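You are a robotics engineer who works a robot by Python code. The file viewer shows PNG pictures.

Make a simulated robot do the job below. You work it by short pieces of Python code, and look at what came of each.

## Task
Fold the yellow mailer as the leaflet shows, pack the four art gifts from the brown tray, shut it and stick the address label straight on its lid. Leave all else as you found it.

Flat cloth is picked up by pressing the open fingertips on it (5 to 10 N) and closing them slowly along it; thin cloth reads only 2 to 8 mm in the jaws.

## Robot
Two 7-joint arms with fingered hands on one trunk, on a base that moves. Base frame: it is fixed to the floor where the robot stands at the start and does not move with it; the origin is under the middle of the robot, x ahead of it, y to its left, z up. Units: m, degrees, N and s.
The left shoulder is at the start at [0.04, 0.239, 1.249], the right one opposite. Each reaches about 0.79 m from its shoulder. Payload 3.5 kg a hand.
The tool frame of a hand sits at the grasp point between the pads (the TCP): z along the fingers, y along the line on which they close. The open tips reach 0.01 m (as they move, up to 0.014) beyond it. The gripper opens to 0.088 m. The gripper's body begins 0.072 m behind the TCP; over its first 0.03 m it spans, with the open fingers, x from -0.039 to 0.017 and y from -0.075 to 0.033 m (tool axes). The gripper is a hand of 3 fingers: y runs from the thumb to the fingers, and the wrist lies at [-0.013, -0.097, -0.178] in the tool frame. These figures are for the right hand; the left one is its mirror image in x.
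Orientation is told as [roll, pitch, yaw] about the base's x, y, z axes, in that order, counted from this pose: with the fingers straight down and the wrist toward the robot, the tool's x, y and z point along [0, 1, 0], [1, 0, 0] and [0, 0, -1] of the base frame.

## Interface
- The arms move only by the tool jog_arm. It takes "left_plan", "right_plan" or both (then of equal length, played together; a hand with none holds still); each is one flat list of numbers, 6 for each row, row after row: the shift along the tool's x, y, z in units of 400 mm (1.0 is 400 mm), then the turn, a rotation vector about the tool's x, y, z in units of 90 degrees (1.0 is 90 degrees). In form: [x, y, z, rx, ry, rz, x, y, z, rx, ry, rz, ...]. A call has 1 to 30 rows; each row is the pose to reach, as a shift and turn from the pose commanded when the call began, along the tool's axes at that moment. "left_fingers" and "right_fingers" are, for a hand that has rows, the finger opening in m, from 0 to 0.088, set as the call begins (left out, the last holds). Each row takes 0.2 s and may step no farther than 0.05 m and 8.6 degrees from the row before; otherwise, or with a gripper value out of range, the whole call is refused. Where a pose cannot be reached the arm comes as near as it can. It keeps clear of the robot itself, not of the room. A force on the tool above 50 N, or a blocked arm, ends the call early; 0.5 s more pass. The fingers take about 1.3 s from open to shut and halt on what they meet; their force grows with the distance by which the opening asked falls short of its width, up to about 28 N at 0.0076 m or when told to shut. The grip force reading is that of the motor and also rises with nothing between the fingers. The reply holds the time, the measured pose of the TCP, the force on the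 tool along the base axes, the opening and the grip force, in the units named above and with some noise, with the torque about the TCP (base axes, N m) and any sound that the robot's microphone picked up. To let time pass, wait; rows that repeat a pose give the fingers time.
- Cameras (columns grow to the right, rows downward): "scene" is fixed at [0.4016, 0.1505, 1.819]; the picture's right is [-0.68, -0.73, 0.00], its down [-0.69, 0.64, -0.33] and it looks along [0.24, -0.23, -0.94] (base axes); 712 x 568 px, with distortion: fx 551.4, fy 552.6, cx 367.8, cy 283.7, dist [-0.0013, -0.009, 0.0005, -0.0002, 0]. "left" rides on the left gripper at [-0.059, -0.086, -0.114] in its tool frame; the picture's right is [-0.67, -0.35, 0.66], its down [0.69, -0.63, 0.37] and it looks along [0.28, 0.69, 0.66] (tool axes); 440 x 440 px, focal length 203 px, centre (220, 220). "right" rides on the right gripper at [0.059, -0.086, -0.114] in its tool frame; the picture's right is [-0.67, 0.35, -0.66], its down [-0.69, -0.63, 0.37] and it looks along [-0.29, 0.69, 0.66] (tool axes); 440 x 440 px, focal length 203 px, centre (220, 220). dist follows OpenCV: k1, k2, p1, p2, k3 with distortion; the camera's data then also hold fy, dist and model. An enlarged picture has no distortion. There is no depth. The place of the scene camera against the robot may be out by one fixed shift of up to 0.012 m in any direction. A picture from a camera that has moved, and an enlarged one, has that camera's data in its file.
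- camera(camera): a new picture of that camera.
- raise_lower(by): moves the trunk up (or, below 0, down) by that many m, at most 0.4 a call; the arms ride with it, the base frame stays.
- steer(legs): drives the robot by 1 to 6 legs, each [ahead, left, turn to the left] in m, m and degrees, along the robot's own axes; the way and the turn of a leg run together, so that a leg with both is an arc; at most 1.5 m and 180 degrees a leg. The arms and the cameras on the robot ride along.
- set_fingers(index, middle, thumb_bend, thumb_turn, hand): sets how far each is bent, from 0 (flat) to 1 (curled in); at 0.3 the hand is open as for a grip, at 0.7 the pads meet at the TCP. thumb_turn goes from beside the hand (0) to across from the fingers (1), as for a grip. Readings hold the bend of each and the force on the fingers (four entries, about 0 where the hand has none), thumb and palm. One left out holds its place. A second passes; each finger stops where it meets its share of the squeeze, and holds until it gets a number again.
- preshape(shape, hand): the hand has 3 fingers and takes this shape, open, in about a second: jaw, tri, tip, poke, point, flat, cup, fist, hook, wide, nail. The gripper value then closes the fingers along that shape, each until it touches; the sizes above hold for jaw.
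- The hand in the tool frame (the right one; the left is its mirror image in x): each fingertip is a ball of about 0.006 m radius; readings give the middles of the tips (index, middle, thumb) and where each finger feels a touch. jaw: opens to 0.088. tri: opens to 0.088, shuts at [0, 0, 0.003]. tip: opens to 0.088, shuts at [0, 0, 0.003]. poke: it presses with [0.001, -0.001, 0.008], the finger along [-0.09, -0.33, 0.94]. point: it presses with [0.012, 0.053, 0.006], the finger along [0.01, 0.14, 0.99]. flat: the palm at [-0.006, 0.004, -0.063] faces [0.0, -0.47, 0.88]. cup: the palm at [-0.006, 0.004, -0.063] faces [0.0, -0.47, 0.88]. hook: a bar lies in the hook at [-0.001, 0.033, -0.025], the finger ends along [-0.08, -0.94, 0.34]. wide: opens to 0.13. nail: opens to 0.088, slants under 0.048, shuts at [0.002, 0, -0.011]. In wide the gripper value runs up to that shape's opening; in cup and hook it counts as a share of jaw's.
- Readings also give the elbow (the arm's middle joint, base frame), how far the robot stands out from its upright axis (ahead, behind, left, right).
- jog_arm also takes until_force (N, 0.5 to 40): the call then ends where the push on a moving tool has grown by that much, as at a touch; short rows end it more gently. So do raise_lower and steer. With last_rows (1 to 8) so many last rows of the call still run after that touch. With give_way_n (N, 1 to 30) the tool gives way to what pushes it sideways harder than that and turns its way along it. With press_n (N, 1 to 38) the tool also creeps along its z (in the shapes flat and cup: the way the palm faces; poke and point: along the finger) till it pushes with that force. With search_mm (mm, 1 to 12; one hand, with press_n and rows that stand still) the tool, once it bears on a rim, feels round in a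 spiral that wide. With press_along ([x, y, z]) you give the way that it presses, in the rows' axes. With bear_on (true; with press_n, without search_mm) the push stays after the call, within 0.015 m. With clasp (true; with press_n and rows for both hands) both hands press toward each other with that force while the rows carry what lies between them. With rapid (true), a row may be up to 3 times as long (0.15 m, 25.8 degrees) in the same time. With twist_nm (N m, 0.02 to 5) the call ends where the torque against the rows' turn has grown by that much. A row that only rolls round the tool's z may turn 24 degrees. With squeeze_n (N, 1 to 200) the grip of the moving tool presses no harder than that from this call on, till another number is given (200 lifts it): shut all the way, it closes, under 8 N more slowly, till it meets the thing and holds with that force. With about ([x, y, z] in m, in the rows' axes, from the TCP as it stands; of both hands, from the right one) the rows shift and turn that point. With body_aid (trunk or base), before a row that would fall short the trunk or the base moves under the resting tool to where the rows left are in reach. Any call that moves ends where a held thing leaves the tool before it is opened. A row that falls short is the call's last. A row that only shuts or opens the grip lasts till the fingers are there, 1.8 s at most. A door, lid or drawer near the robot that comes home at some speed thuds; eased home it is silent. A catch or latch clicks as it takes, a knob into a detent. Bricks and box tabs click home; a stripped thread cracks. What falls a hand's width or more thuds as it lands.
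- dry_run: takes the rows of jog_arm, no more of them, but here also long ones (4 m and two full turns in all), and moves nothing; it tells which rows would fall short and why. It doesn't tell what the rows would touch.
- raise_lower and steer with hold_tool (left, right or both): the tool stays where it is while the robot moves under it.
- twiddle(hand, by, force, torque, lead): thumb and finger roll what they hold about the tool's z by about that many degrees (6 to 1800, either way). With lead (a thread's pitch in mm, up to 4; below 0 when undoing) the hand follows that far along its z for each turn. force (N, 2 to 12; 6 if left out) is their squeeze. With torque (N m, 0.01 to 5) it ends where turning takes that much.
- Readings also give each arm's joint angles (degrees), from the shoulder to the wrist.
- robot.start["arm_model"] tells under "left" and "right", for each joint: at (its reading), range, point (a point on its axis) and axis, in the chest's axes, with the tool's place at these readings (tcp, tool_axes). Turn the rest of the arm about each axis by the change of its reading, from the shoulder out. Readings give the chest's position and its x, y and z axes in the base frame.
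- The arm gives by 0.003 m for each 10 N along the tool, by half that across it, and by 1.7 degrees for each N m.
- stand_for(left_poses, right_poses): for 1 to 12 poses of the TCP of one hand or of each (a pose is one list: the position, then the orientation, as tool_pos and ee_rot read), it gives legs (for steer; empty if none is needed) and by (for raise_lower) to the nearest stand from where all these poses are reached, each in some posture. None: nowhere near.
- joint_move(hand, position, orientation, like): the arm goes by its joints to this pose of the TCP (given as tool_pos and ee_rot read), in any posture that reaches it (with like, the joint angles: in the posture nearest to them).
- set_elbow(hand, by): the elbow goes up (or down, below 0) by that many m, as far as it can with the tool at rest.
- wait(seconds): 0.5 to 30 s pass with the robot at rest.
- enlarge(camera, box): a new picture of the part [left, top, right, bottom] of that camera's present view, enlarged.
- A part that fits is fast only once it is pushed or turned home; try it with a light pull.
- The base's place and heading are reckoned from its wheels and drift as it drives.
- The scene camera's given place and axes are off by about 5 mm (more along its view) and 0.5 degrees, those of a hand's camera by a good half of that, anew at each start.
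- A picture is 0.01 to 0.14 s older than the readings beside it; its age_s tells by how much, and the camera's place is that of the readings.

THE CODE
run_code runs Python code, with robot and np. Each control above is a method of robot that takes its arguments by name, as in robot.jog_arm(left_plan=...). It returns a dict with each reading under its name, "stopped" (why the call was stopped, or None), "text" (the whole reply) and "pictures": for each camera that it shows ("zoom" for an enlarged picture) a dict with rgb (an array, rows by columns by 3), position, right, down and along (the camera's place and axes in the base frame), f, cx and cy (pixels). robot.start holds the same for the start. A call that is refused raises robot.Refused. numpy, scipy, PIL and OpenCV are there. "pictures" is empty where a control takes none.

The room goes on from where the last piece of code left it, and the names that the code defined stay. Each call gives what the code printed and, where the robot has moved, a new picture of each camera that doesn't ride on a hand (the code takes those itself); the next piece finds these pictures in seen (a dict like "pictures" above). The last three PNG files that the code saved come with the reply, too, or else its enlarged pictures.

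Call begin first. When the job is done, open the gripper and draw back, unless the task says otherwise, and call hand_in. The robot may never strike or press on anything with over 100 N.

Request:
begin()

```text
The code runs in /workdir/runs/start0.
time: 0.0
left_tool_pos: [0.5515, 0.1007, 1.0477]
left_ee_rot: [0.0, 0.0, 0.0]
left_force: [0.3, -0.6, -0.5]
left_torque: [0.01, -0.01, 0.0]
left_gripper_width: 0.0875
left_gripper_force: 0.1
left_shape: jaw
left_bend: [0.3, 0.3, 0.3, 0.97]
left_finger forces: [0.0, 0.1, 0.0, 0.1, 0.0, 0.0]
left_fingertips: [[-0.0052, 0.0491, 0.0018], [0.0095, 0.0502, 0.0028], [-0.0002, -0.0496, 0.0009]]
left_joint angles: [45.9, 1.5, -7.3, 97.4, 43.8, -128.1, 65.2]
left_elbow: [0.2567, 0.2118, 1.0433]
right_tool_pos: [0.3577, -0.2857, 1.0424]
right_ee_rot: [0.1, 0.2, 0.0]
right_force: [0.8, -0.1, -0.7]
right_torque: [-0.03, -0.03, -0.01]
right_gripper_width: 0.0874
right_gripper_force: 0.1
right_shape: jaw
right_bend: [0.3, 0.3, 0.3, 0.97]
right_finger forces: [0.1, 0.0, 0.1, 0.1, 0.0, 0.0]
right_fingertips: [[0.005, 0.0491, 0.0022], [-0.0088, 0.0505, 0.0028], [-0.0002, -0.0501, 0.0012]]
right_joint angles: [11.1, 46.8, 2.8, 144.1, 88.1, -130.2, 85.2]
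right_elbow: [0.0971, -0.456, 1.0463]
trunk travel left (down, up): [-0.32, 0.135]
robot x, y, heading: [0.0022, 0.0004, 0.2]
stands out: [0.615, 0.23, 0.303, 0.535]
chest position: [-0.0127, -0.002, 1.2453]
chest axes: [[0.9987, 0.0001, -0.0518], [0.0, 1.0, 0.001], [0.0518, -0.001, 0.9987]]
at 0 s; pictures: scene
```

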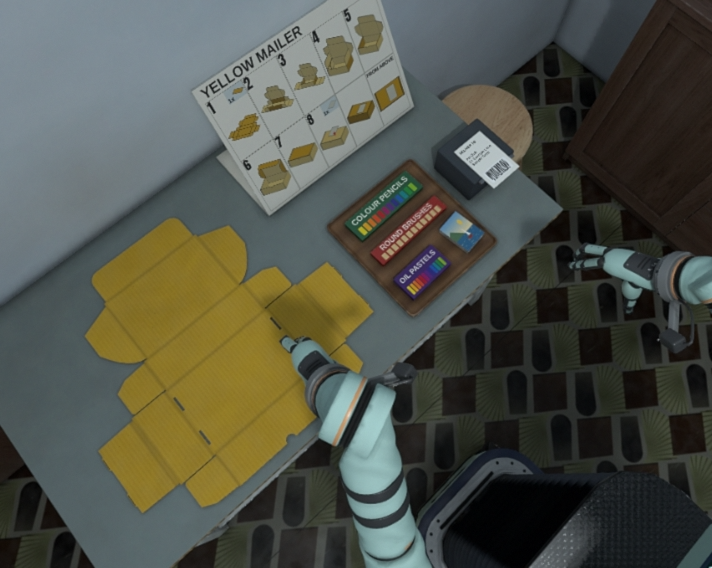

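```python
from PIL import Image
import os, json
print(robot.start.keys())
def save(p,name):
    Image.fromarray(p['rgb']).save(name)
r=robot.enlarge(camera='scene',box=[190,0,420,220]); save(r['pictures']['zoom'],'a.png'); print(r['pictures']['zoom']['rgb'].shape)
r=robot.enlarge(camera='scene',box=[320,110,540,330]); save(r['pictures']['zoom'],'b.png')
r=robot.enlarge(camera='scene',box=[70,200,390,520]); save(r['pictures']['zoom'],'c.png')
print(r['text'])
print(robot.start['arm_model'])
```

```text
dict_keys(['stopped', 'text', 'time', 'left_tool_pos', 'left_ee_rot', 'left_force', 'left_torque', 'left_gripper_width', 'left_gripper_force', 'left_shape', 'left_bend', 'left_finger forces', 'left_fingertips', 'left_joint angles', 'left_elbow', 'right_tool_pos', 'right_ee_rot', 'right_force', 'right_torque', 'right_gripper_width', 'right_gripper_force', 'right_shape', 'right_bend', 'right_finger forces', 'right_fingertips', 'right_joint angles', 'right_elbow', 'trunk travel left (down, up)', 'robot x, y, heading', 'stands out', 'chest position', 'chest axes', 'pictures', 'arm_model'])
(571, 712, 3)
1.78 times; it has an f, cx and cy of its own
{'left': {'at': [45.89, 1.52, -7.35, 97.38, 43.79, -128.06, 65.17], 'range': [[-66.0, 170.0], [-23.0, 147.0], [-147.0, 147.0], [2.0, 144.0], [-164.0, 164.0], [-164.0, 164.0], [-172.0, 172.0]], 'point': [[0.0374, 0.1743, 0.0009], [0.0517, 0.2399, 0.0067], [0.1143, 0.2344, -0.0583], [0.2795, 0.212, -0.1904], [0.3539, 0.1793, -0.1394], [0.4647, 0.1164, 0.0074], [0.5, 0.1163, -0.0347]], 'axis': [[0.0005, -0.9556, -0.2945], [0.6947, -0.2115, 0.6875], [-0.6927, 0.0607, 0.7186], [-0.281, -0.9404, -0.1914], [-0.5697, 0.3239, -0.7553], [-0.9234, -0.364, -0.1218], [-0.6429, 0.0006, 0.766]], 'slides': [False, False, False, False, False, False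, False], 'tcp': [0.5707, 0.1036, -0.1651], 'tool_axes': [[-0.0003, 1.0, -0.001], [0.9986, 0.0003, 0.0525], [0.0525, -0.001, -0.9986]]}, 'right': {'at': [11.08, 46.79, 2.8, 144.06, 88.06, -130.21, 85.23], 'range': [[-66.0, 170.0], [-23.0, 147.0], [-147.0, 147.0], [2.0, 144.0], [-164.0, 164.0], [-164.0, 164.0], [-172.0, 172.0]], 'point': [[0.0374, -0.1717, 0.0013], [0.0412, -0.239, 0.0017], [0.0564, -0.3045, -0.0586], [0.1201, -0.4566, -0.1931], [0.1856, -0.4134, -0.138], [0.2704, -0.2967, -0.0076], [0.3057, -0.2967, -0.0498]], 'axis': [[-0.0007, -0.955, 0.2965], [-0.981, -0.0569, -0.1855], [0.1684, -0.7248, -0.6681], [-0.1443, -0.6886, 0.7106], [0.4361, 0.6004, 0.6703], [0.9826, -0.0718, 0.1713], [0.6425, -0.0007, -0.7663]], 'slides': [False, False, False, False, False, False, False], 'tcp': [0.3764, -0.2842, -0.1802], 'tool_axes': [[0.0, 1.0, -0.0009], [0.9987, 0.0, 0.052], [0.052, -0.0009, -0.9986]]}}
at 0 s; pictures: a.png, b.png, c.png
```

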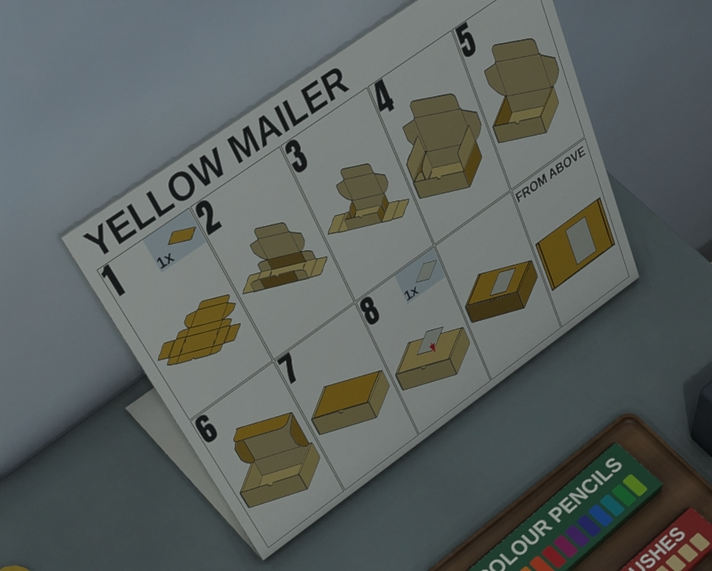

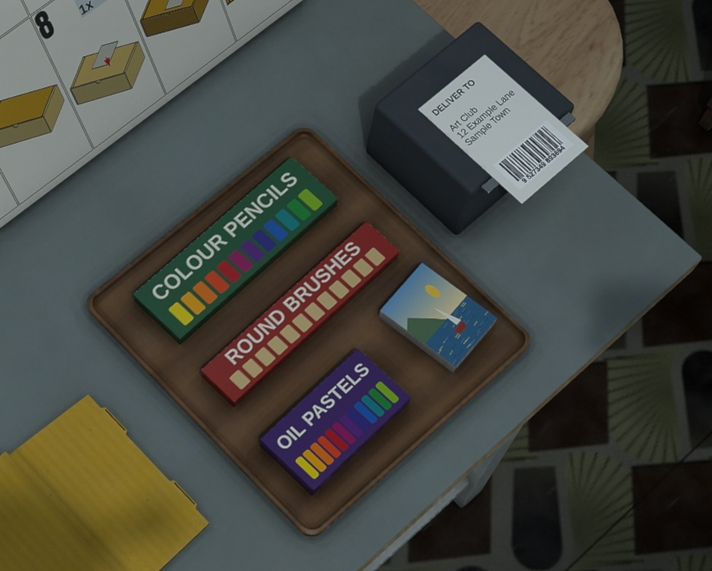

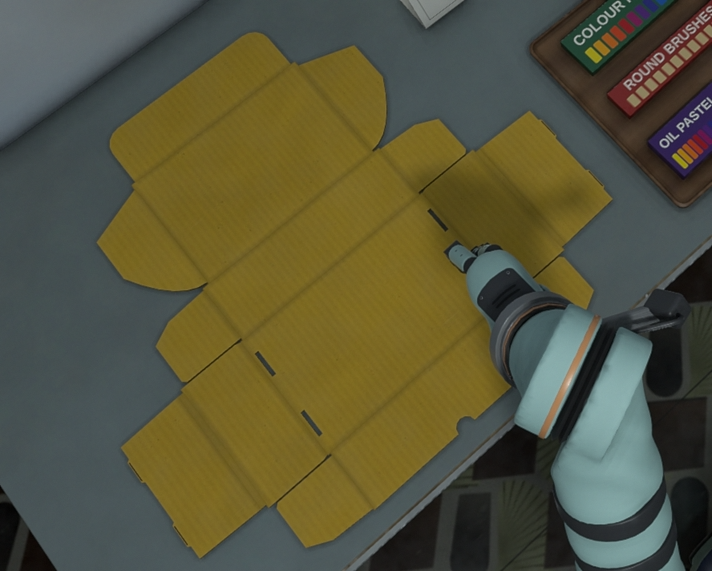

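```python
def zoom(box,name,cam='scene',gain=1.0):
    r=robot.enlarge(camera=cam,box=box); p=r['pictures']['zoom']
    im=p['rgb']
    if gain!=1: im=np.clip(im.astype(float)*gain,0,255).astype(np.uint8)
    Image.fromarray(im).save(name); return p
zoom([215,70,315,150],'a.png',gain=1.7)
zoom([285,10,400,102],'b.png',gain=1.7)
zoom([245,110,355,198],'c.png',gain=1.7)
```

```text
at 0 s; pictures: a.png, b.png, c.png
```

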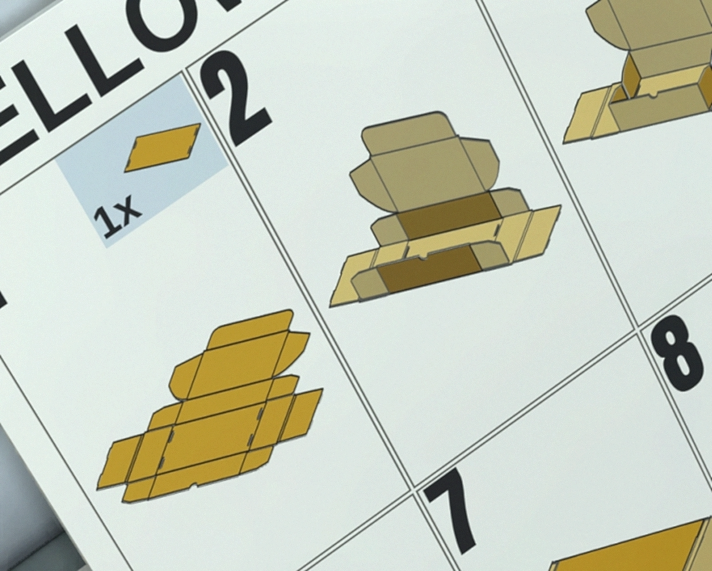

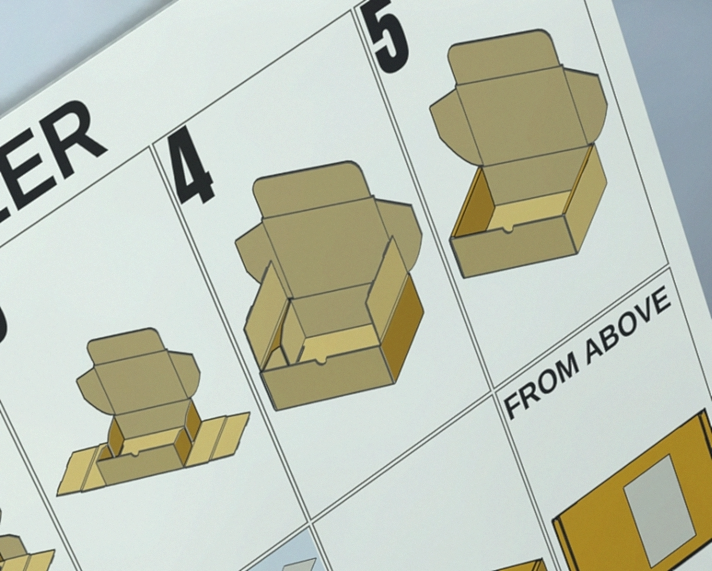

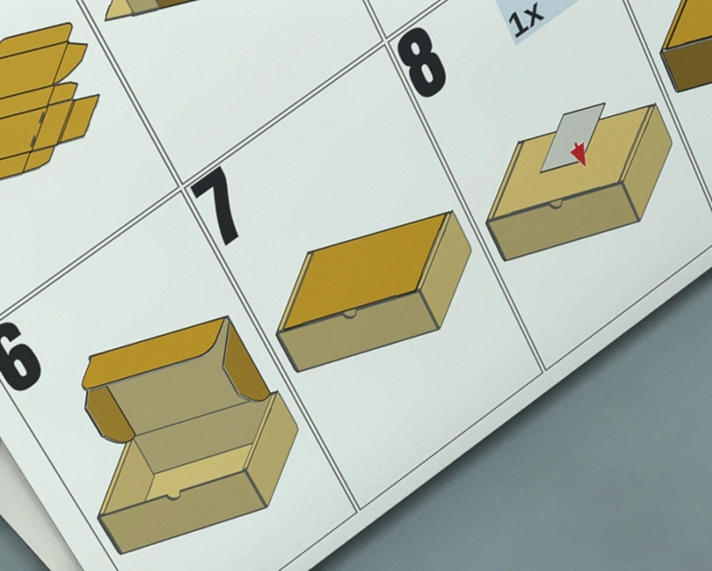

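```python
zoom([330,50,420,135],'a.png',gain=1.7)
zoom([420,110,530,205],'b.png',gain=1.7)
zoom([280,45,345,105],'c.png',gain=1.7)
p=robot.start['pictures']['scene']; print({k:v for k,v in p.items() if k!='rgb'})
```

```text
{'position': array([0.4016, 0.1505, 1.819 ]), 'right': array([-0.6835, -0.73  ,  0.    ]), 'down': array([-0.6883,  0.6444, -0.3332]), 'along': array([ 0.2432, -0.2277, -0.9429]), 'f': 551.4, 'cx': 367.8, 'cy': 283.7, 'fy': 552.6, 'dist': array([-0.0013, -0.009 ,  0.0005, -0.0002,  0.    ]), 'model': 'radial', 'age_s': 0.107}
at 0 s; pictures: a.png, b.png, c.png
```

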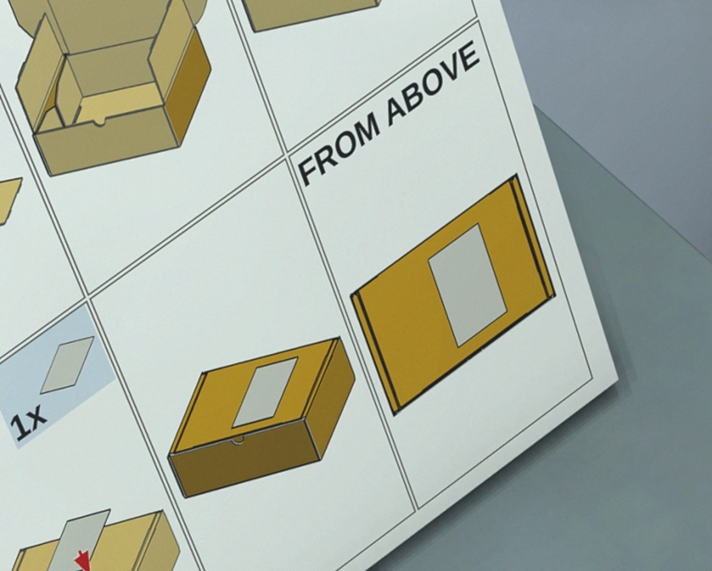

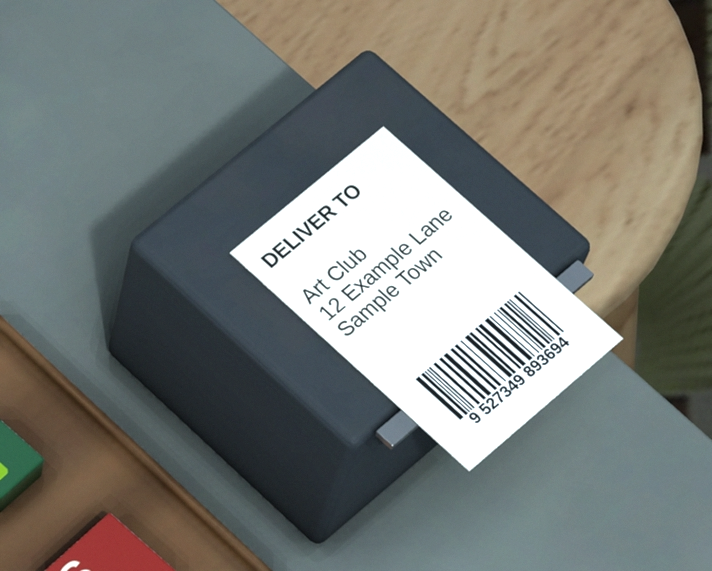

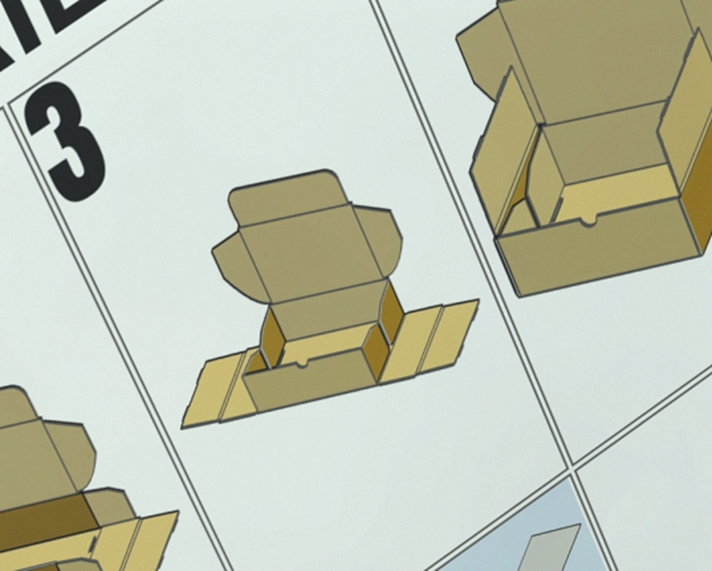

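```python
import cv2, time
from scipy.spatial.transform import Rotation as Rot, Slerp
np.set_printoptions(precision=4,suppress=True,linewidth=160)
R0=np.array([[0,1,0],[1,0,0],[0,0,-1.]]).T
def rpy2R(rpy): return Rot.from_euler('xyz',rpy,degrees=True).as_matrix()@R0
def R2rpy(R): return Rot.from_matrix(R@R0.T).as_euler('xyz',degrees=True)
def ray(p,u,v):
    x=(u-p['cx'])/p['f']; y=(v-p['cy'])/p.get('fy',p['f'])
    if p.get('dist') is not None:
        K=np.array([[p['f'],0,p['cx']],[0,p.get('fy',p['f']),p['cy']],[0,0,1.]])
        x,y=cv2.undistortPoints(np.array([[[u,v]]],float),K,np.array(p['dist'],float))[0,0]
    d=np.array(p['along'])+x*np.array(p['right'])+y*np.array(p['down'])
    return np.array(p['position'],float),d/np.linalg.norm(d)
def onz(p,u,v,z):
    o,d=ray(p,u,v); return o+d*(z-o[2])/d[2]
def proj(p,X):
    d=np.array(X)-p['position']; z=d@p['along']
    return np.array([p['cx']+p['f']*(d@p['right'])/z, p['cy']+p.get('fy',p['f'])*(d@p['down'])/z])
def tri(obs):
    A=np.zeros((3,3));b=np.zeros(3)
    rs=[ray(*o) for o in obs]
    for o,d in rs:
        M=np.eye(3)-np.outer(d,d);A+=M;b+=M@o
    X=np.linalg.solve(A,b)
    return X,[float(np.linalg.norm(np.cross(X-o,d))) for o,d in rs]
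def cam(c,name=None,scale=2,gain=1.0):
    p=robot.camera(camera=c)['pictures'][c]
    if name:
        im=p['rgb']
        if gain!=1: im=np.clip(im.astype(float)*gain,0,255).astype(np.uint8)
        Image.fromarray(im).resize((im.shape[1]*scale,im.shape[0]*scale),Image.BICUBIC).save(name)
    return p
pl0=cam('left','a.png'); pr0=cam('right','b.png')
print({k:v for k,v in pl0.items() if k!='rgb'})
print({k:v for k,v in pr0.items() if k!='rgb'})
```

```text
{'position': array([0.4657, 0.0426, 1.1624]), 'right': array([-0.3489, -0.6691, -0.6562]), 'down': array([-0.6301,  0.6858, -0.3643]), 'along': array([ 0.6937,  0.2863, -0.6609]), 'f': 202.6, 'cx': 220.0, 'cy': 220.0, 'age_s': 0.082}
{'position': array([ 0.2709, -0.2273,  1.1567]), 'right': array([ 0.3507, -0.6707,  0.6536]), 'down': array([-0.6315, -0.6847, -0.3638]), 'along': array([ 0.6915, -0.2852, -0.6636]), 'f': 202.6, 'cx': 220.0, 'cy': 220.0, 'age_s': 0.102}
at 0 s; pictures: a.png, b.png
```

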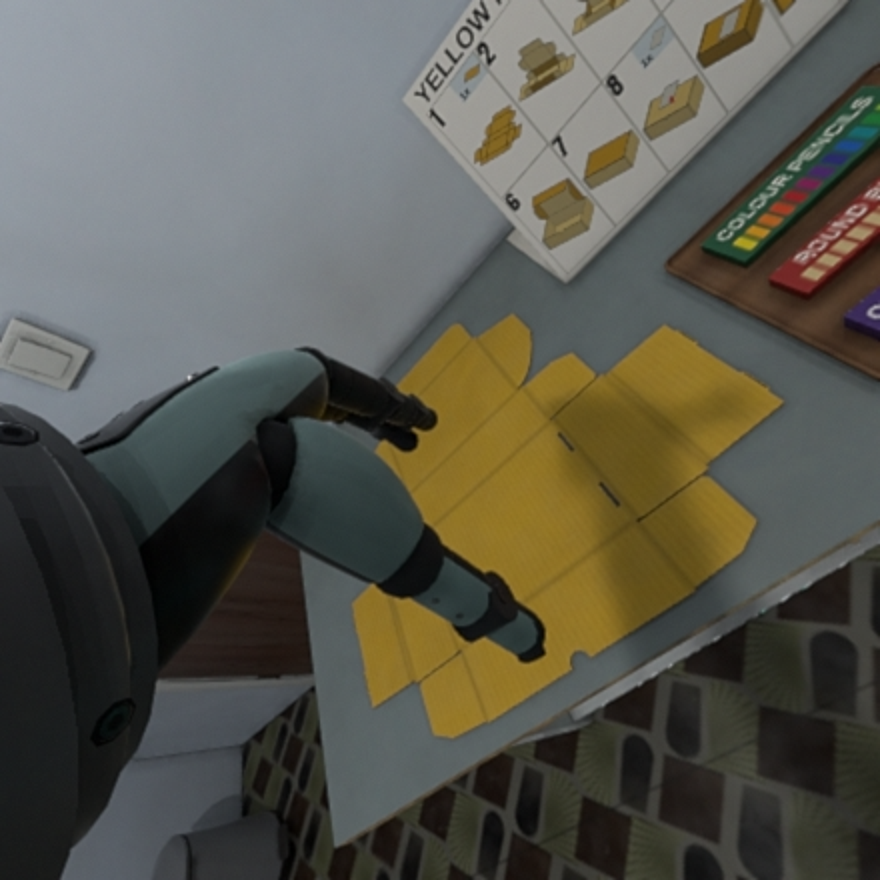

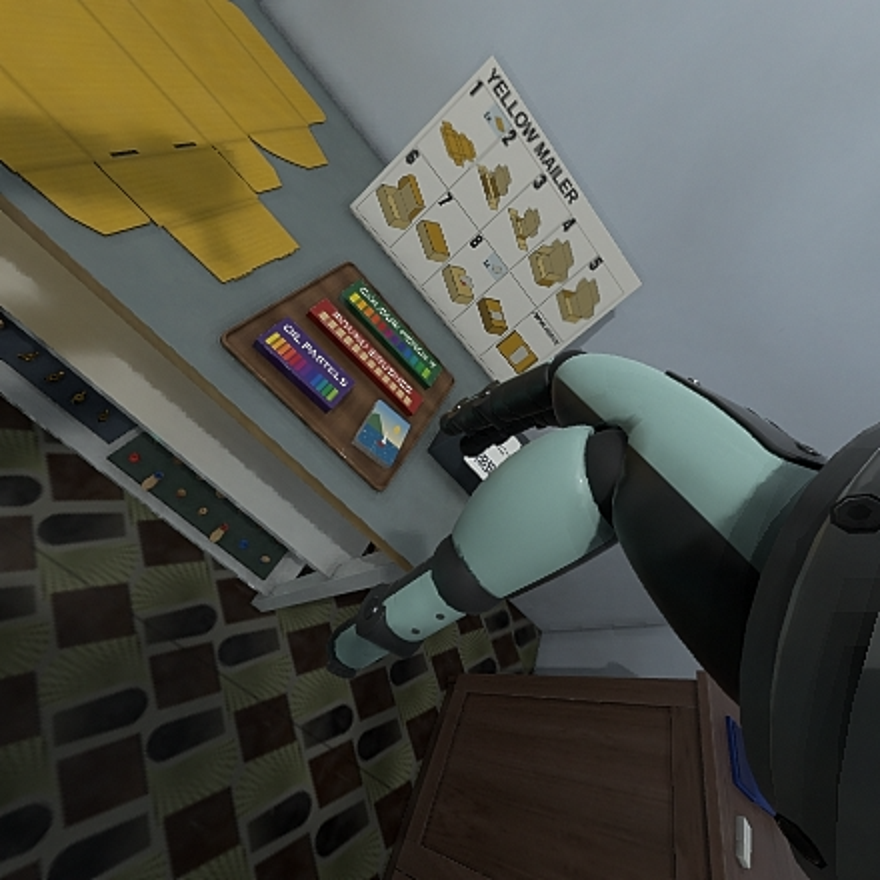

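```python
ps0=robot.start['pictures']['scene']
print(tri([(ps0,329.5,263),(pl0,665/2,325/2),(pr0,299/2,247/2)]))
print(tri([(ps0,373,312),(pl0,783/2,402/2),(pr0,225/2,281/2)]))
print(tri([(ps0,269,215),(pl0,568/2,283/2),(pr0,351/2,207/2)]))
print(tri([(ps0,192,92),(pl0,404/2,99/2),(pr0,492/2,57/2)]))
```

```text
(array([ 0.7604, -0.0774,  0.7583]), [0.0022526693679592205, 0.0031943948623180587, 0.005365111890936257])
(array([ 0.6221, -0.0727,  0.7565]), [0.002439495889835353, 0.00282622262605794, 0.003871286488471707])
(array([ 0.9303, -0.0592,  0.7556]), [0.003478633294071104, 0.005202865209377366, 0.004465859453904398])
(array([ 1.0783, -0.064 ,  1.0166]), [0.0034487338288522, 0.006441078695553764, 0.004458905989591684])
at 0 s; pictures: none, as the robot has not moved
```

```python
S={'r':robot.start}
cmd={}
def meas(h):
    r=S['r']; return np.array(r[h+'_tool_pos'],float),rpy2R(r[h+'_ee_rot'])
def sync(h=None):
    for k in ([h] if h else ['left','right']): cmd[k]=meas(k)
sync()
def upd(r):
    if 'left_tool_pos' in r: S['r']=r
    return r
def st(h=None,full=False):
    r=S['r']
    for k in ([h] if h else ['left','right']):
        print(k,'pos',np.array(r[k+'_tool_pos']),'rot',r[k+'_ee_rot'],'F',r[k+'_force'],'w',r[k+'_gripper_width'],'gf',r[k+'_gripper_force'],'ff',r[k+'_finger forces'])
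        if full: print('    joints',r[k+'_joint angles'],'elbow',r[k+'_elbow'],'tips',r[k+'_fingertips'])
    if r.get('stopped'): print('STOPPED',r['stopped'])
def asR(o):
    o=np.array(o,float); return o if o.shape==(3,3) else rpy2R(o)
def nsteps(a,b,step,astep):
    d=np.linalg.norm(b[0]-a[0]); ang=np.degrees(Rot.from_matrix(a[1].T@b[1]).magnitude())
    return max(1,int(np.ceil(d/step-1e-9)),int(np.ceil(ang/astep-1e-9)))
def interp(a,b,n):
    rv=Rot.from_matrix(a[1].T@b[1]).as_rotvec()
    return [(a[0]+(b[0]-a[0])*(i/n), a[1]@Rot.from_rotvec(rv*i/n).as_matrix()) for i in range(1,n+1)]
def rows(base,poses):
    out=[]
    for p,R in poses:
        out+=list(base[1].T@(p-base[0])/0.4)+list(Rot.from_matrix(base[1].T@R).as_rotvec()/(np.pi/2))
    return [float(x) for x in out]
def norm_wps(h,w):
    if w is None: return None
    if isinstance(w,tuple): w=[w]
    out=[];cur=cmd[h]
    for p,o in w:
        cur=(cur[0] if p is None else np.array(p,float), cur[1] if o is None else asR(o)); out.append(cur)
    return out
def extra(r):
    keys=('time','left_','right_','trunk travel','robot x','stands out','chest ')
    return [l for l in r['text'].split('\n') if l.strip() and not l.startswith(keys)]
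def move(left=None,right=None,step=0.03,astep=6,lf=None,rf=None,hold=0,quiet=False,**kw):
    W={h:norm_wps(h,w) for h,w in (('left',left),('right',right)) if w is not None}
    n=max(len(w) for w in W.values())
    P={h:[] for h in W}; cur={h:cmd[h] for h in W}
    for i in range(n):
        tgt={h:W[h][min(i,len(W[h])-1)] for h in W}
        k=max(nsteps(cur[h],tgt[h],step,astep) for h in W)
        for h in W: P[h]+=interp(cur[h],tgt[h],k); cur[h]=tgt[h]
    for h in W: P[h]+=[P[h][-1]]*hold
    N=len(next(iter(P.values())))
    i=0
    while i<N:
        j=min(N,i+30)
        # keep the turn of a call under 170 deg
        for jj in range(i,j):
            if any(np.degrees(Rot.from_matrix(cmd[h][1].T@P[h][jj][1]).magnitude())>150 for h in W): j=jj;break
        a=dict(kw)
        for h in W: a[h+'_plan']=rows(cmd[h],P[h][i:j])
        if i==0:
            if lf is not None: a['left_fingers']=lf
            if rf is not None: a['right_fingers']=rf
        r=upd(robot.jog_arm(**a))
        for h in W: cmd[h]=P[h][j-1]
        ex=extra(r)
        bad=r['stopped'] is not None
        for h in W:
            m=meas(h); e=np.linalg.norm(m[0]-cmd[h][0]); ea=np.degrees(Rot.from_matrix(m[1].T@cmd[h][1]).magnitude())
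            F=np.linalg.norm(r[h+'_force'])
            if bad or 'press_n' in kw or 'give_way_n' in kw: sync(h)
            elif e>0.004+F*0.0003 or ea>3+F*0.2:
                print('!! off',h,round(e,4),round(ea,1)); sync(h); bad=True
        if ex and not quiet: print(ex)
        if bad: break
        i=j
    if not quiet:
        for h in W: st(h)
    return r
def dry(h,w):
    W=norm_wps(h,w)
    r=robot.dry_run(**{h+'_plan':rows(cmd[h],W)}); print(r['text']); return r
r=move(left=([0.36,0.30,1.05],[0,0,0]))
print(r['text'])
```

```text
["left joints allow a turn about the tool's z of: [130.0, -10.0]"]
left pos [0.358  0.3016 1.0516] rot [0.0, 0.0, 0.0] F [0.3, 0.3, -0.4] w 0.0875 gf 0.0 ff [0.1, 0.0, 0.0, 0.0, 0.0, 0.0]
time: 3.1
left_tool_pos: [0.358, 0.3016, 1.0516]
left_ee_rot: [0.0, 0.0, 0.0]
left_force: [0.3, 0.3, -0.4]
left_torque: [0.05, -0.01, 0.01]
left_gripper_width: 0.0875
left_gripper_force: 0.0
left_shape: jaw
left_bend: [0.3, 0.3, 0.3, 0.97]
left_finger forces: [0.1, 0.0, 0.0, 0.0, 0.0, 0.0]
left_fingertips: [[-0.0052, 0.0491, 0.0018], [0.0095, 0.0502, 0.0028], [-0.0002, -0.0496, 0.0009]]
left_joint angles: [11.3, 42.5, 8.7, 142.6, 92.6, -136.3, 82.6]
left_elbow: [0.0995, 0.4421, 1.0296]
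right_tool_pos: [0.3546, -0.286, 1.042]
right_ee_rot: [0.1, 0.3, 0.0]
right_force: [-0.1, 0.8, -1.0]
right_torque: [-0.03, -0.01, 0.02]
right_gripper_width: 0.0875
right_gripper_force: 0.1
right_shape: jaw
right_bend: [0.3, 0.3, 0.3, 0.97]
right_finger forces: [0.0, 0.0, 0.0, 0.0, 0.0, 0.1]
right_fingertips: [[0.005, 0.0491, 0.0022], [-0.0088, 0.0505, 0.0028], [-0.0002, -0.0501, 0.0012]]
right_joint angles: [11.2, 46.7, 2.7, 143.8, 88.0, -130.1, 85.1]
right_elbow: [0.0997, -0.4571, 1.0434]
left joints allow a turn about the tool's z of: [130.0, -10.0]
trunk travel left (down, up): [-0.32, 0.135]
robot x, y, heading: [0.0022, 0.0004, 0.2]
stands out: [0.422, 0.23, 0.52, 0.534]
chest position: [-0.0138, -0.0001, 1.2452]
chest axes: [[0.9987, 0.0001, -0.0508], [-0.0001, 1.0, 0.0], [0.0508, 0.0001, 0.9987]]
at 3 s; pictures: scene
```

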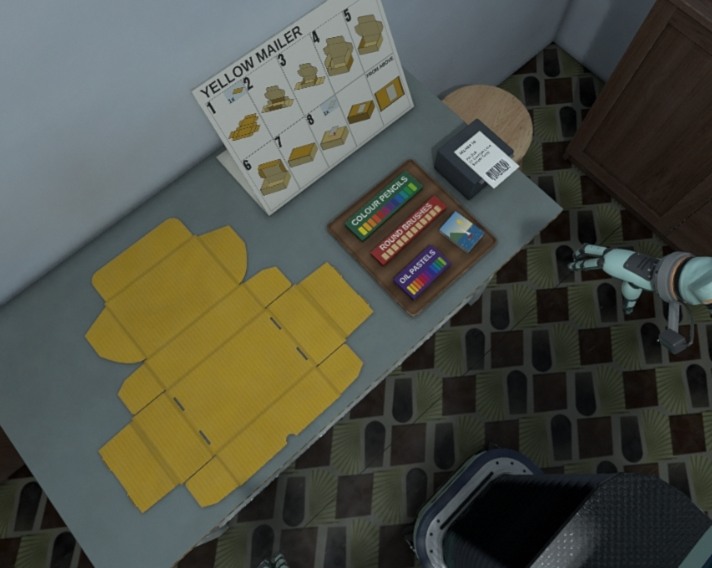

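```python
def topview(xr,yr,z,name,res=0.0008,gain=1.5,grid=0.05,p=None,c='scene'):
    # picture: up = +x, right = -y
    if p is None:
        ps=robot.start['pictures']['scene']
        cs=np.array([proj(ps,[x,y,z]) for x in xr for y in yr])
        box=[max(0,cs[:,0].min()-3),max(0,cs[:,1].min()-3),min(712,cs[:,0].max()+3),min(568,cs[:,1].max()+3)]
        p=robot.enlarge(camera='scene',box=[int(b) for b in box])['pictures']['zoom']
    xs=np.arange(xr[1],xr[0],-res); ys=np.arange(yr[1],yr[0],-res)
    Y,X=np.meshgrid(ys,xs)
    D=np.stack([X,Y,np.full_like(X,z)],-1)-p['position']
    Z=D@p['along']
    U=p['cx']+p['f']*(D@p['right'])/Z; V=p['cy']+p.get('fy',p['f'])*(D@p['down'])/Z
    im=cv2.remap(p['rgb'],U.astype(np.float32),V.astype(np.float32),cv2.INTER_CUBIC)
    im=np.clip(im.astype(float)*gain,0,255).astype(np.uint8).copy()
    if grid:
        for x in np.arange(np.ceil(xr[0]/grid)*grid,xr[1],grid):
            v=int(round((xr[1]-x)/res))
            cv2.putText(im,'%.2f'%x,(0,v-2),0,0.4,(255,255,255),1)
            for y in np.arange(np.ceil(yr[0]/grid)*grid,yr[1],grid):
                u=int(round((yr[1]-y)/res)); cv2.drawMarker(im,(u,v),(255,0,0),cv2.MARKER_CROSS,5,1)
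        for y in np.arange(np.ceil(yr[0]/grid)*grid,yr[1],grid):
            u=int(round((yr[1]-y)/res)); cv2.putText(im,'%.2f'%y,(u-14,12),0,0.4,(255,255,255),1)
    Image.fromarray(im).save(name); return p
topview([0.45,1.12],[-0.15,0.62],0.757,'a.png',res=0.0007)
topview([0.45,1.12],[-0.65,0.0],0.757,'b.png',res=0.0007)
```

```text
at 3 s; pictures: a.png, b.png
```

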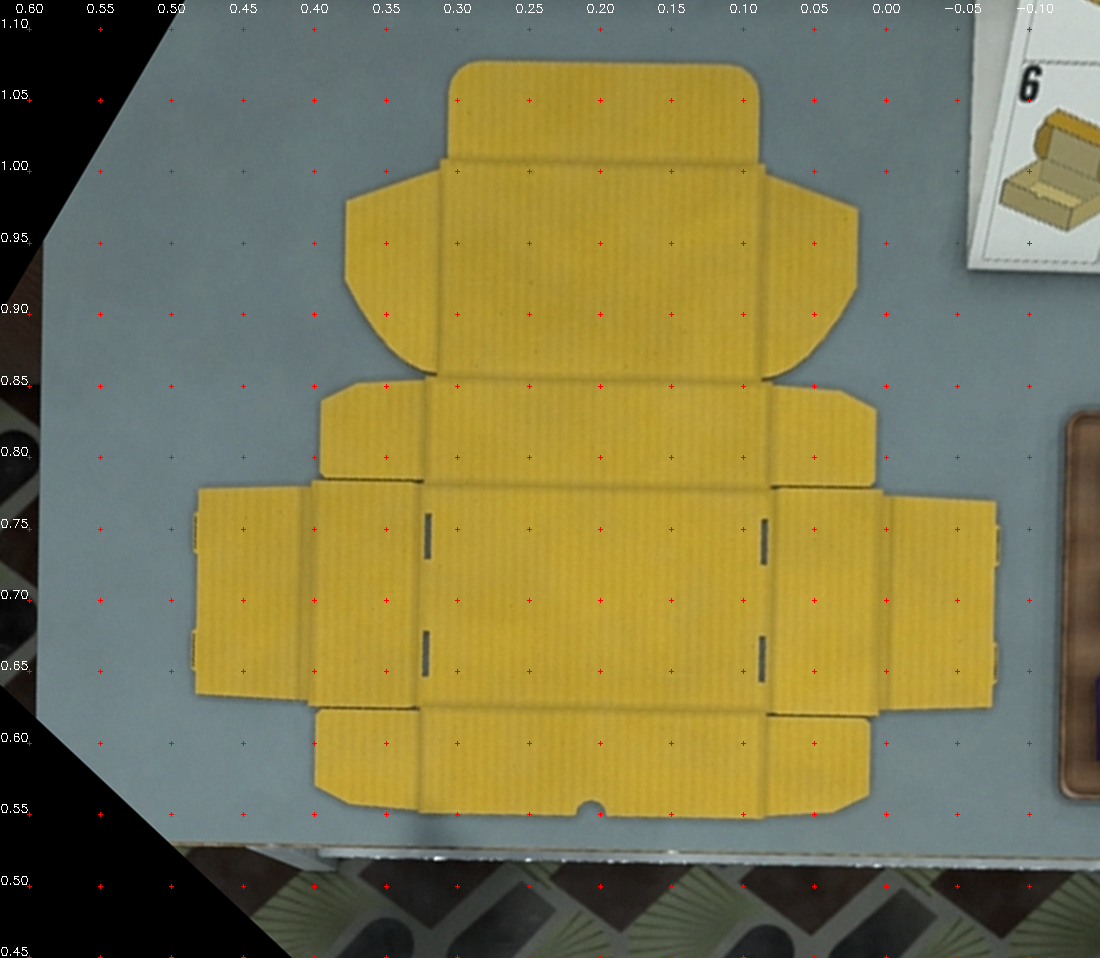

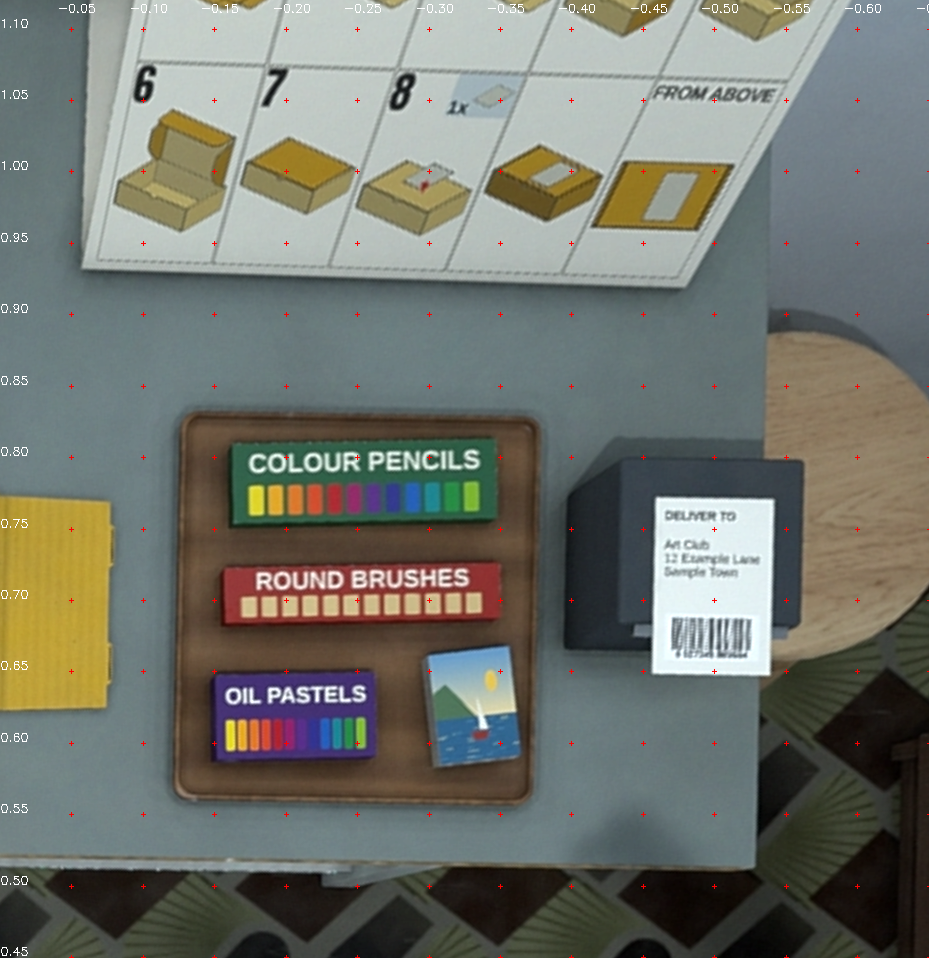

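```python
for z in (0.1,0.2,0.3):
    print(z,onz(ps0,480,453,z),onz(ps0,417,530,z),onz(ps0,450,480,z))
r=upd(robot.preshape(shape='nail',hand='right')); print(r['right_fingertips'],r['right_bend'],r['right_gripper_width'],extra(r))
r=move(right=(None,None),rf=0.04,hold=5); print(r['right_fingertips'],r['right_bend'],r['right_gripper_width'])
zoom([555,215,675,325],'a.png',gain=1.5)
p=cam('right','b.png',gain=1.5)
zoom([140,160,300,320],'c.png',cam='right',gain=1.8)
```

```text
0.1 [ 0.226  -0.1438  0.1   ] [0.2053 0.1416 0.1   ] [ 0.2344 -0.0239  0.1   ]
0.2 [ 0.2362 -0.1266  0.2   ] [0.2167 0.1421 0.2   ] [ 0.2442 -0.0138  0.2   ]
0.3 [ 0.2464 -0.1095  0.3   ] [0.2282 0.1426 0.3   ] [ 0.2539 -0.0036  0.3   ]
[[0.0011, 0.0491, 0.0018], [-0.0074, -0.003, -0.0359], [-0.0002, -0.0501, 0.0012]] [0.3, 0.9, 0.3, 0.97] 0.0874 []
["right joints allow a turn about the tool's z of: [0.0, -140.0]"]
right pos [ 0.3548 -0.2861  1.0419] rot [0.1, 0.3, 0.0] F [0.3, 0.9, 0.3] w 0.0402 gf 0.1 ff [0.0, 0.1, 0.1, 0.0, 0.0, 0.0]
[[0.0008, 0.0256, -0.0108], [-0.0075, -0.0025, -0.0392], [-0.0005, -0.0262, -0.0119]] [0.6, 0.93, 0.39, 1.0] 0.0402
at 6 s; pictures: scene, a.png, b.png, c.png
```

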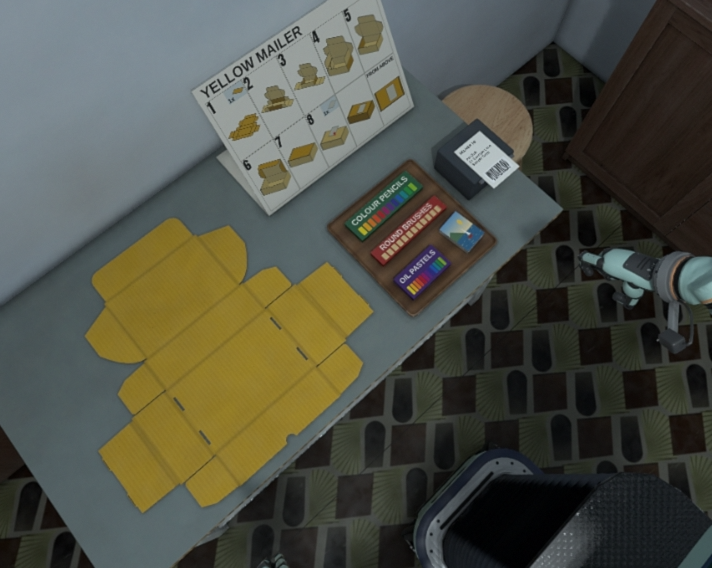

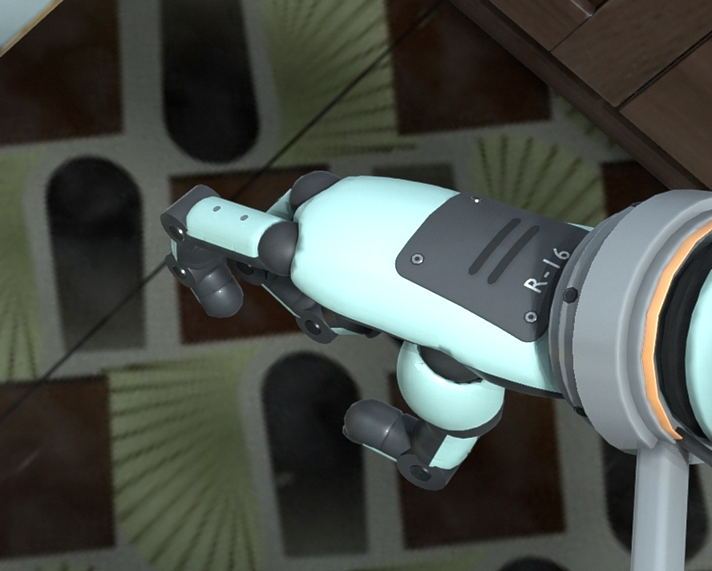

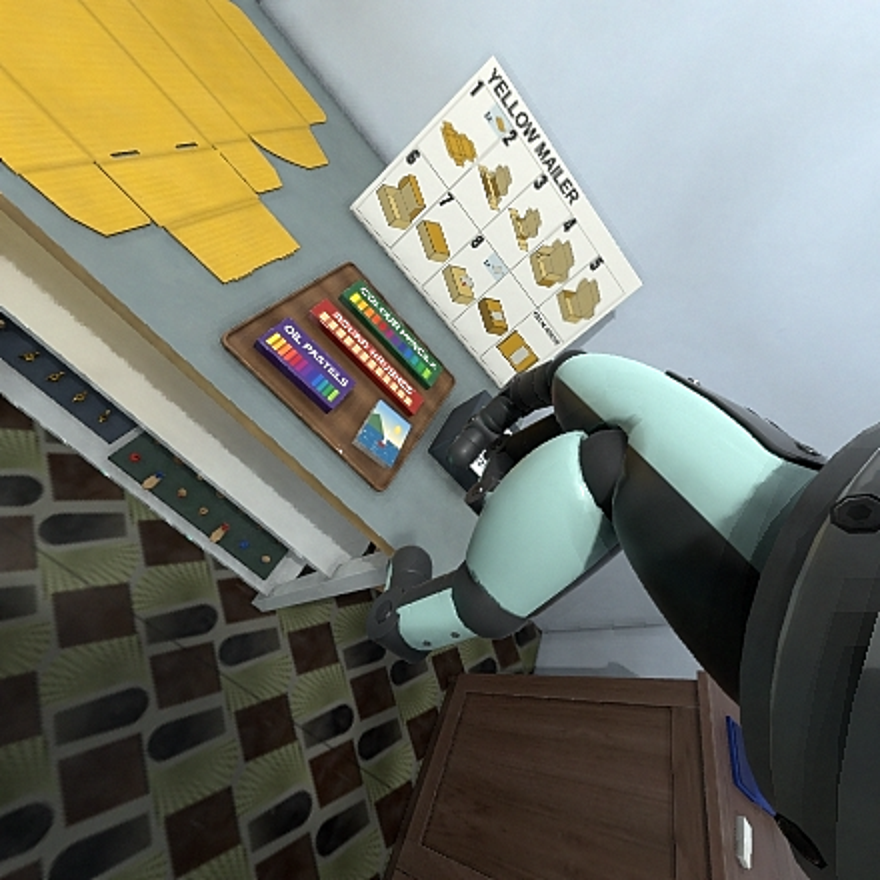

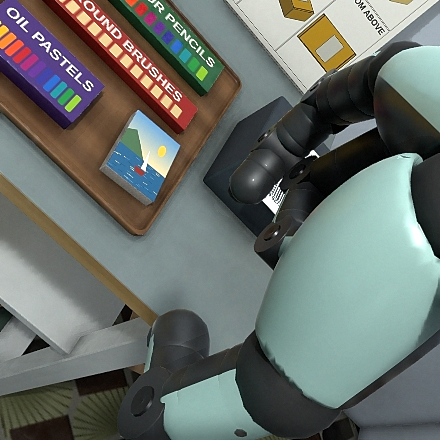

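```python
from scipy.optimize import least_squares
AM=robot.start['arm_model']
def rotm(a,t):
    K=np.array([[0,-a[2],a[1]],[a[2],0,-a[0]],[-a[1],a[0],0]]); return np.eye(3)+np.sin(t)*K+(1-np.cos(t))*K@K
MOD={h:dict(at=np.array(AM[h]['at']),pt=np.array(AM[h]['point']),ax=np.array([np.array(a)/np.linalg.norm(a) for a in AM[h]['axis']]),tcp=np.array(AM[h]['tcp']),R=np.array(AM[h]['tool_axes']).T,rg=np.array(AM[h]['range'])) for h in AM}
def chest():
    r=S['r']; return np.array(r['chest position']),np.array(r['chest axes']).T
def fk(h,q,ch=None,allpts=False):
    m=MOD[h]; R=np.eye(3); t=np.zeros(3); pts=[]
    for i in range(7):
        pts.append(R@m['pt'][i]+t)
        Ri=rotm(m['ax'][i],np.radians(q[i]-m['at'][i]))
        t=R@(m['pt'][i]-Ri@m['pt'][i])+t; R=R@Ri
    cp,cR=ch or chest()
    if allpts: return np.array([cp+cR@p for p in pts]+[cp+cR@(R@m['tcp']+t)])
    return cp+cR@(R@m['tcp']+t), cR@R@m['R']
def ik(h,p,o,q0=None,ch=None,w=0.0005):
    R=asR(o); m=MOD[h]
    q0=np.array(S['r'][h+'_joint angles'] if q0 is None else q0,float)
    lo=m['rg'][:,0]+2;hi=m['rg'][:,1]-2
    q0=np.clip(q0,lo+.01,hi-.01)
    def f(q):
        pp,RR=fk(h,q,ch); return np.r_[(pp-p)*10,Rot.from_matrix(RR@R.T).as_rotvec(),w*np.radians(q-q0)]
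    s=least_squares(f,q0,bounds=(lo,hi),x_scale=30,max_nfev=60)
    e=f(s.x); return s.x,np.linalg.norm(e[:3])/10,np.degrees(np.linalg.norm(e[3:6]))
for h in ('left','right'):
    p,R=fk(h,S['r'][h+'_joint angles']); print(p,R2rpy(R),S['r'][h+'_tool_pos'])
    P=fk(h,S['r'][h+'_joint angles'],allpts=True); print((P-p)@R)
print(robot.stand_for(left_poses=[[0.7,0.3,0.78,0,0,0],[0.95,0.38,0.77,0,0,0]],right_poses=[[0.7,0.1,0.78,0,0,0]])['text'])
```

```text
[0.3564 0.303  1.0533] [0.083  0.0454 0.0495] [0.3583, 0.3015, 1.0515]
[[-0.1284 -0.3329 -0.1908]
 [-0.0611 -0.3289 -0.1909]
 [-0.0007 -0.316  -0.1249]
 [ 0.1418 -0.2579  0.0219]
 [ 0.1093 -0.1895 -0.037 ]
 [ 0.0126 -0.0968 -0.1778]
 [ 0.0126 -0.0638 -0.1339]
 [ 0.      0.      0.    ]]
[ 0.3541 -0.2842  1.0455] [0.0561 0.0408 0.0086] [0.3548, -0.2861, 1.0419]
[[ 0.1125 -0.3304 -0.1987]
 [ 0.0452 -0.3265 -0.199 ]
 [-0.0202 -0.3142 -0.138 ]
 [-0.1722 -0.257  -0.0004]
 [-0.1291 -0.1886 -0.052 ]
 [-0.0127 -0.0969 -0.1779]
 [-0.0126 -0.0638 -0.1339]
 [ 0.      0.      0.    ]]
legs: [[0.225, 0.15, 0.0]]
by: -0.3
at 6 s; pictures: scene
```

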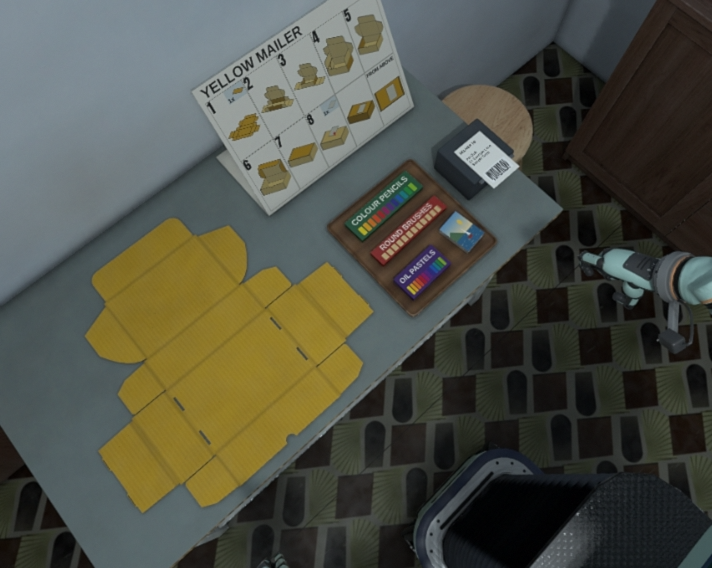

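```python
r=upd(robot.steer(legs=[[0.15,0.20,0.0]])); sync(); print(r['text'])
r=upd(robot.raise_lower(by=-0.06)); sync(); print(r['text'])
```

```text
time: 8.8
left_tool_pos: [0.5101, 0.5018, 1.0504]
left_ee_rot: [0.0, 0.1, -0.1]
left_force: [0.4, 1.2, 0.1]
left_torque: [-0.03, 0.0, 0.03]
left_gripper_width: 0.0875
left_gripper_force: 0.0
left_shape: jaw
left_bend: [0.3, 0.3, 0.3, 0.97]
left_finger forces: [0.0, 0.0, 0.0, 0.1, 0.0, 0.1]
left_fingertips: [[-0.0052, 0.0491, 0.0018], [0.0095, 0.0502, 0.0028], [-0.0002, -0.0496, 0.0009]]
left_joint angles: [11.3, 42.5, 8.7, 142.6, 92.7, -136.3, 82.7]
left_elbow: [0.2541, 0.6422, 1.0294]
right_tool_pos: [0.5063, -0.0858, 1.0448]
right_ee_rot: [0.1, 0.2, -0.2]
right_force: [0.6, -0.4, -0.1]
right_torque: [0.03, -0.03, 0.0]
right_gripper_width: 0.0402
right_gripper_force: 0.1
right_shape: nail
right_bend: [0.6, 0.93, 0.39, 1.0]
right_finger forces: [0.0, 0.0, 0.0, 0.1, 0.0, 0.0]
right_fingertips: [[0.0008, 0.0256, -0.0108], [-0.0075, -0.0025, -0.0392], [-0.0005, -0.0262, -0.0119]]
right_joint angles: [11.2, 46.8, 2.8, 143.9, 88.1, -130.2, 85.2]
right_elbow: [0.2505, -0.2578, 1.0438]
trunk travel left (down, up): [-0.32, 0.135]
robot x, y, heading: [0.1458, 0.2019, -0.2]
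stands out: [0.423, 0.263, 0.52, 0.533]
chest position: [0.1373, 0.2003, 1.244]
chest axes: [[0.9987, -0.0029, -0.0513], [0.0029, 1.0, -0.0005], [0.0513, 0.0004, 0.9987]]
time: 10.1
left_tool_pos: [0.5111, 0.5, 0.983]
left_ee_rot: [-0.1, 1.3, 0.0]
left_force: [-0.3, 0.1, -0.9]
left_torque: [0.01, 0.01, 0.0]
left_gripper_width: 0.0875
left_gripper_force: 0.1
left_shape: jaw
left_bend: [0.3, 0.3, 0.3, 0.97]
left_finger forces: [0.0, 0.0, 0.0, 0.1, 0.1, 0.0]
left_fingertips: [[-0.0052, 0.0491, 0.0018], [0.0095, 0.0502, 0.0028], [-0.0002, -0.0496, 0.0009]]
left_joint angles: [7.9, 73.5, 0.4, 144.2, 83.8, -100.5, 84.8]
left_elbow: [0.237, 0.7271, 1.0974]
right_tool_pos: [0.5109, -0.0868, 0.9658]
right_ee_rot: [0.2, 2.8, -0.1]
right_force: [0.3, 0.0, 0.7]
right_torque: [-0.01, 0.02, -0.03]
right_gripper_width: 0.0402
right_gripper_force: 0.1
right_shape: nail
right_bend: [0.6, 0.93, 0.39, 1.0]
right_finger forces: [0.0, 0.0, 0.0, 0.1, 0.0, 0.0]
right_fingertips: [[0.0008, 0.0256, -0.0108], [-0.0075, -0.0025, -0.0392], [-0.0005, -0.0262, -0.0119]]
right_joint angles: [11.1, 54.9, 0.2, 144.0, 86.3, -121.2, 85.9]
right_elbow: [0.25, -0.2844, 1.0105]
trunk travel left (down, up): [-0.26, 0.195]
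robot x, y, heading: [0.1458, 0.2018, -0.2]
stands out: [0.426, 0.263, 0.601, 0.561]
chest position: [0.1536, 0.2012, 1.1845]
chest axes: [[0.9947, -0.003, -0.1028], [0.003, 1.0, -0.0002], [0.1028, -0.0001, 0.9947]]
at 10 s; pictures: scene
```

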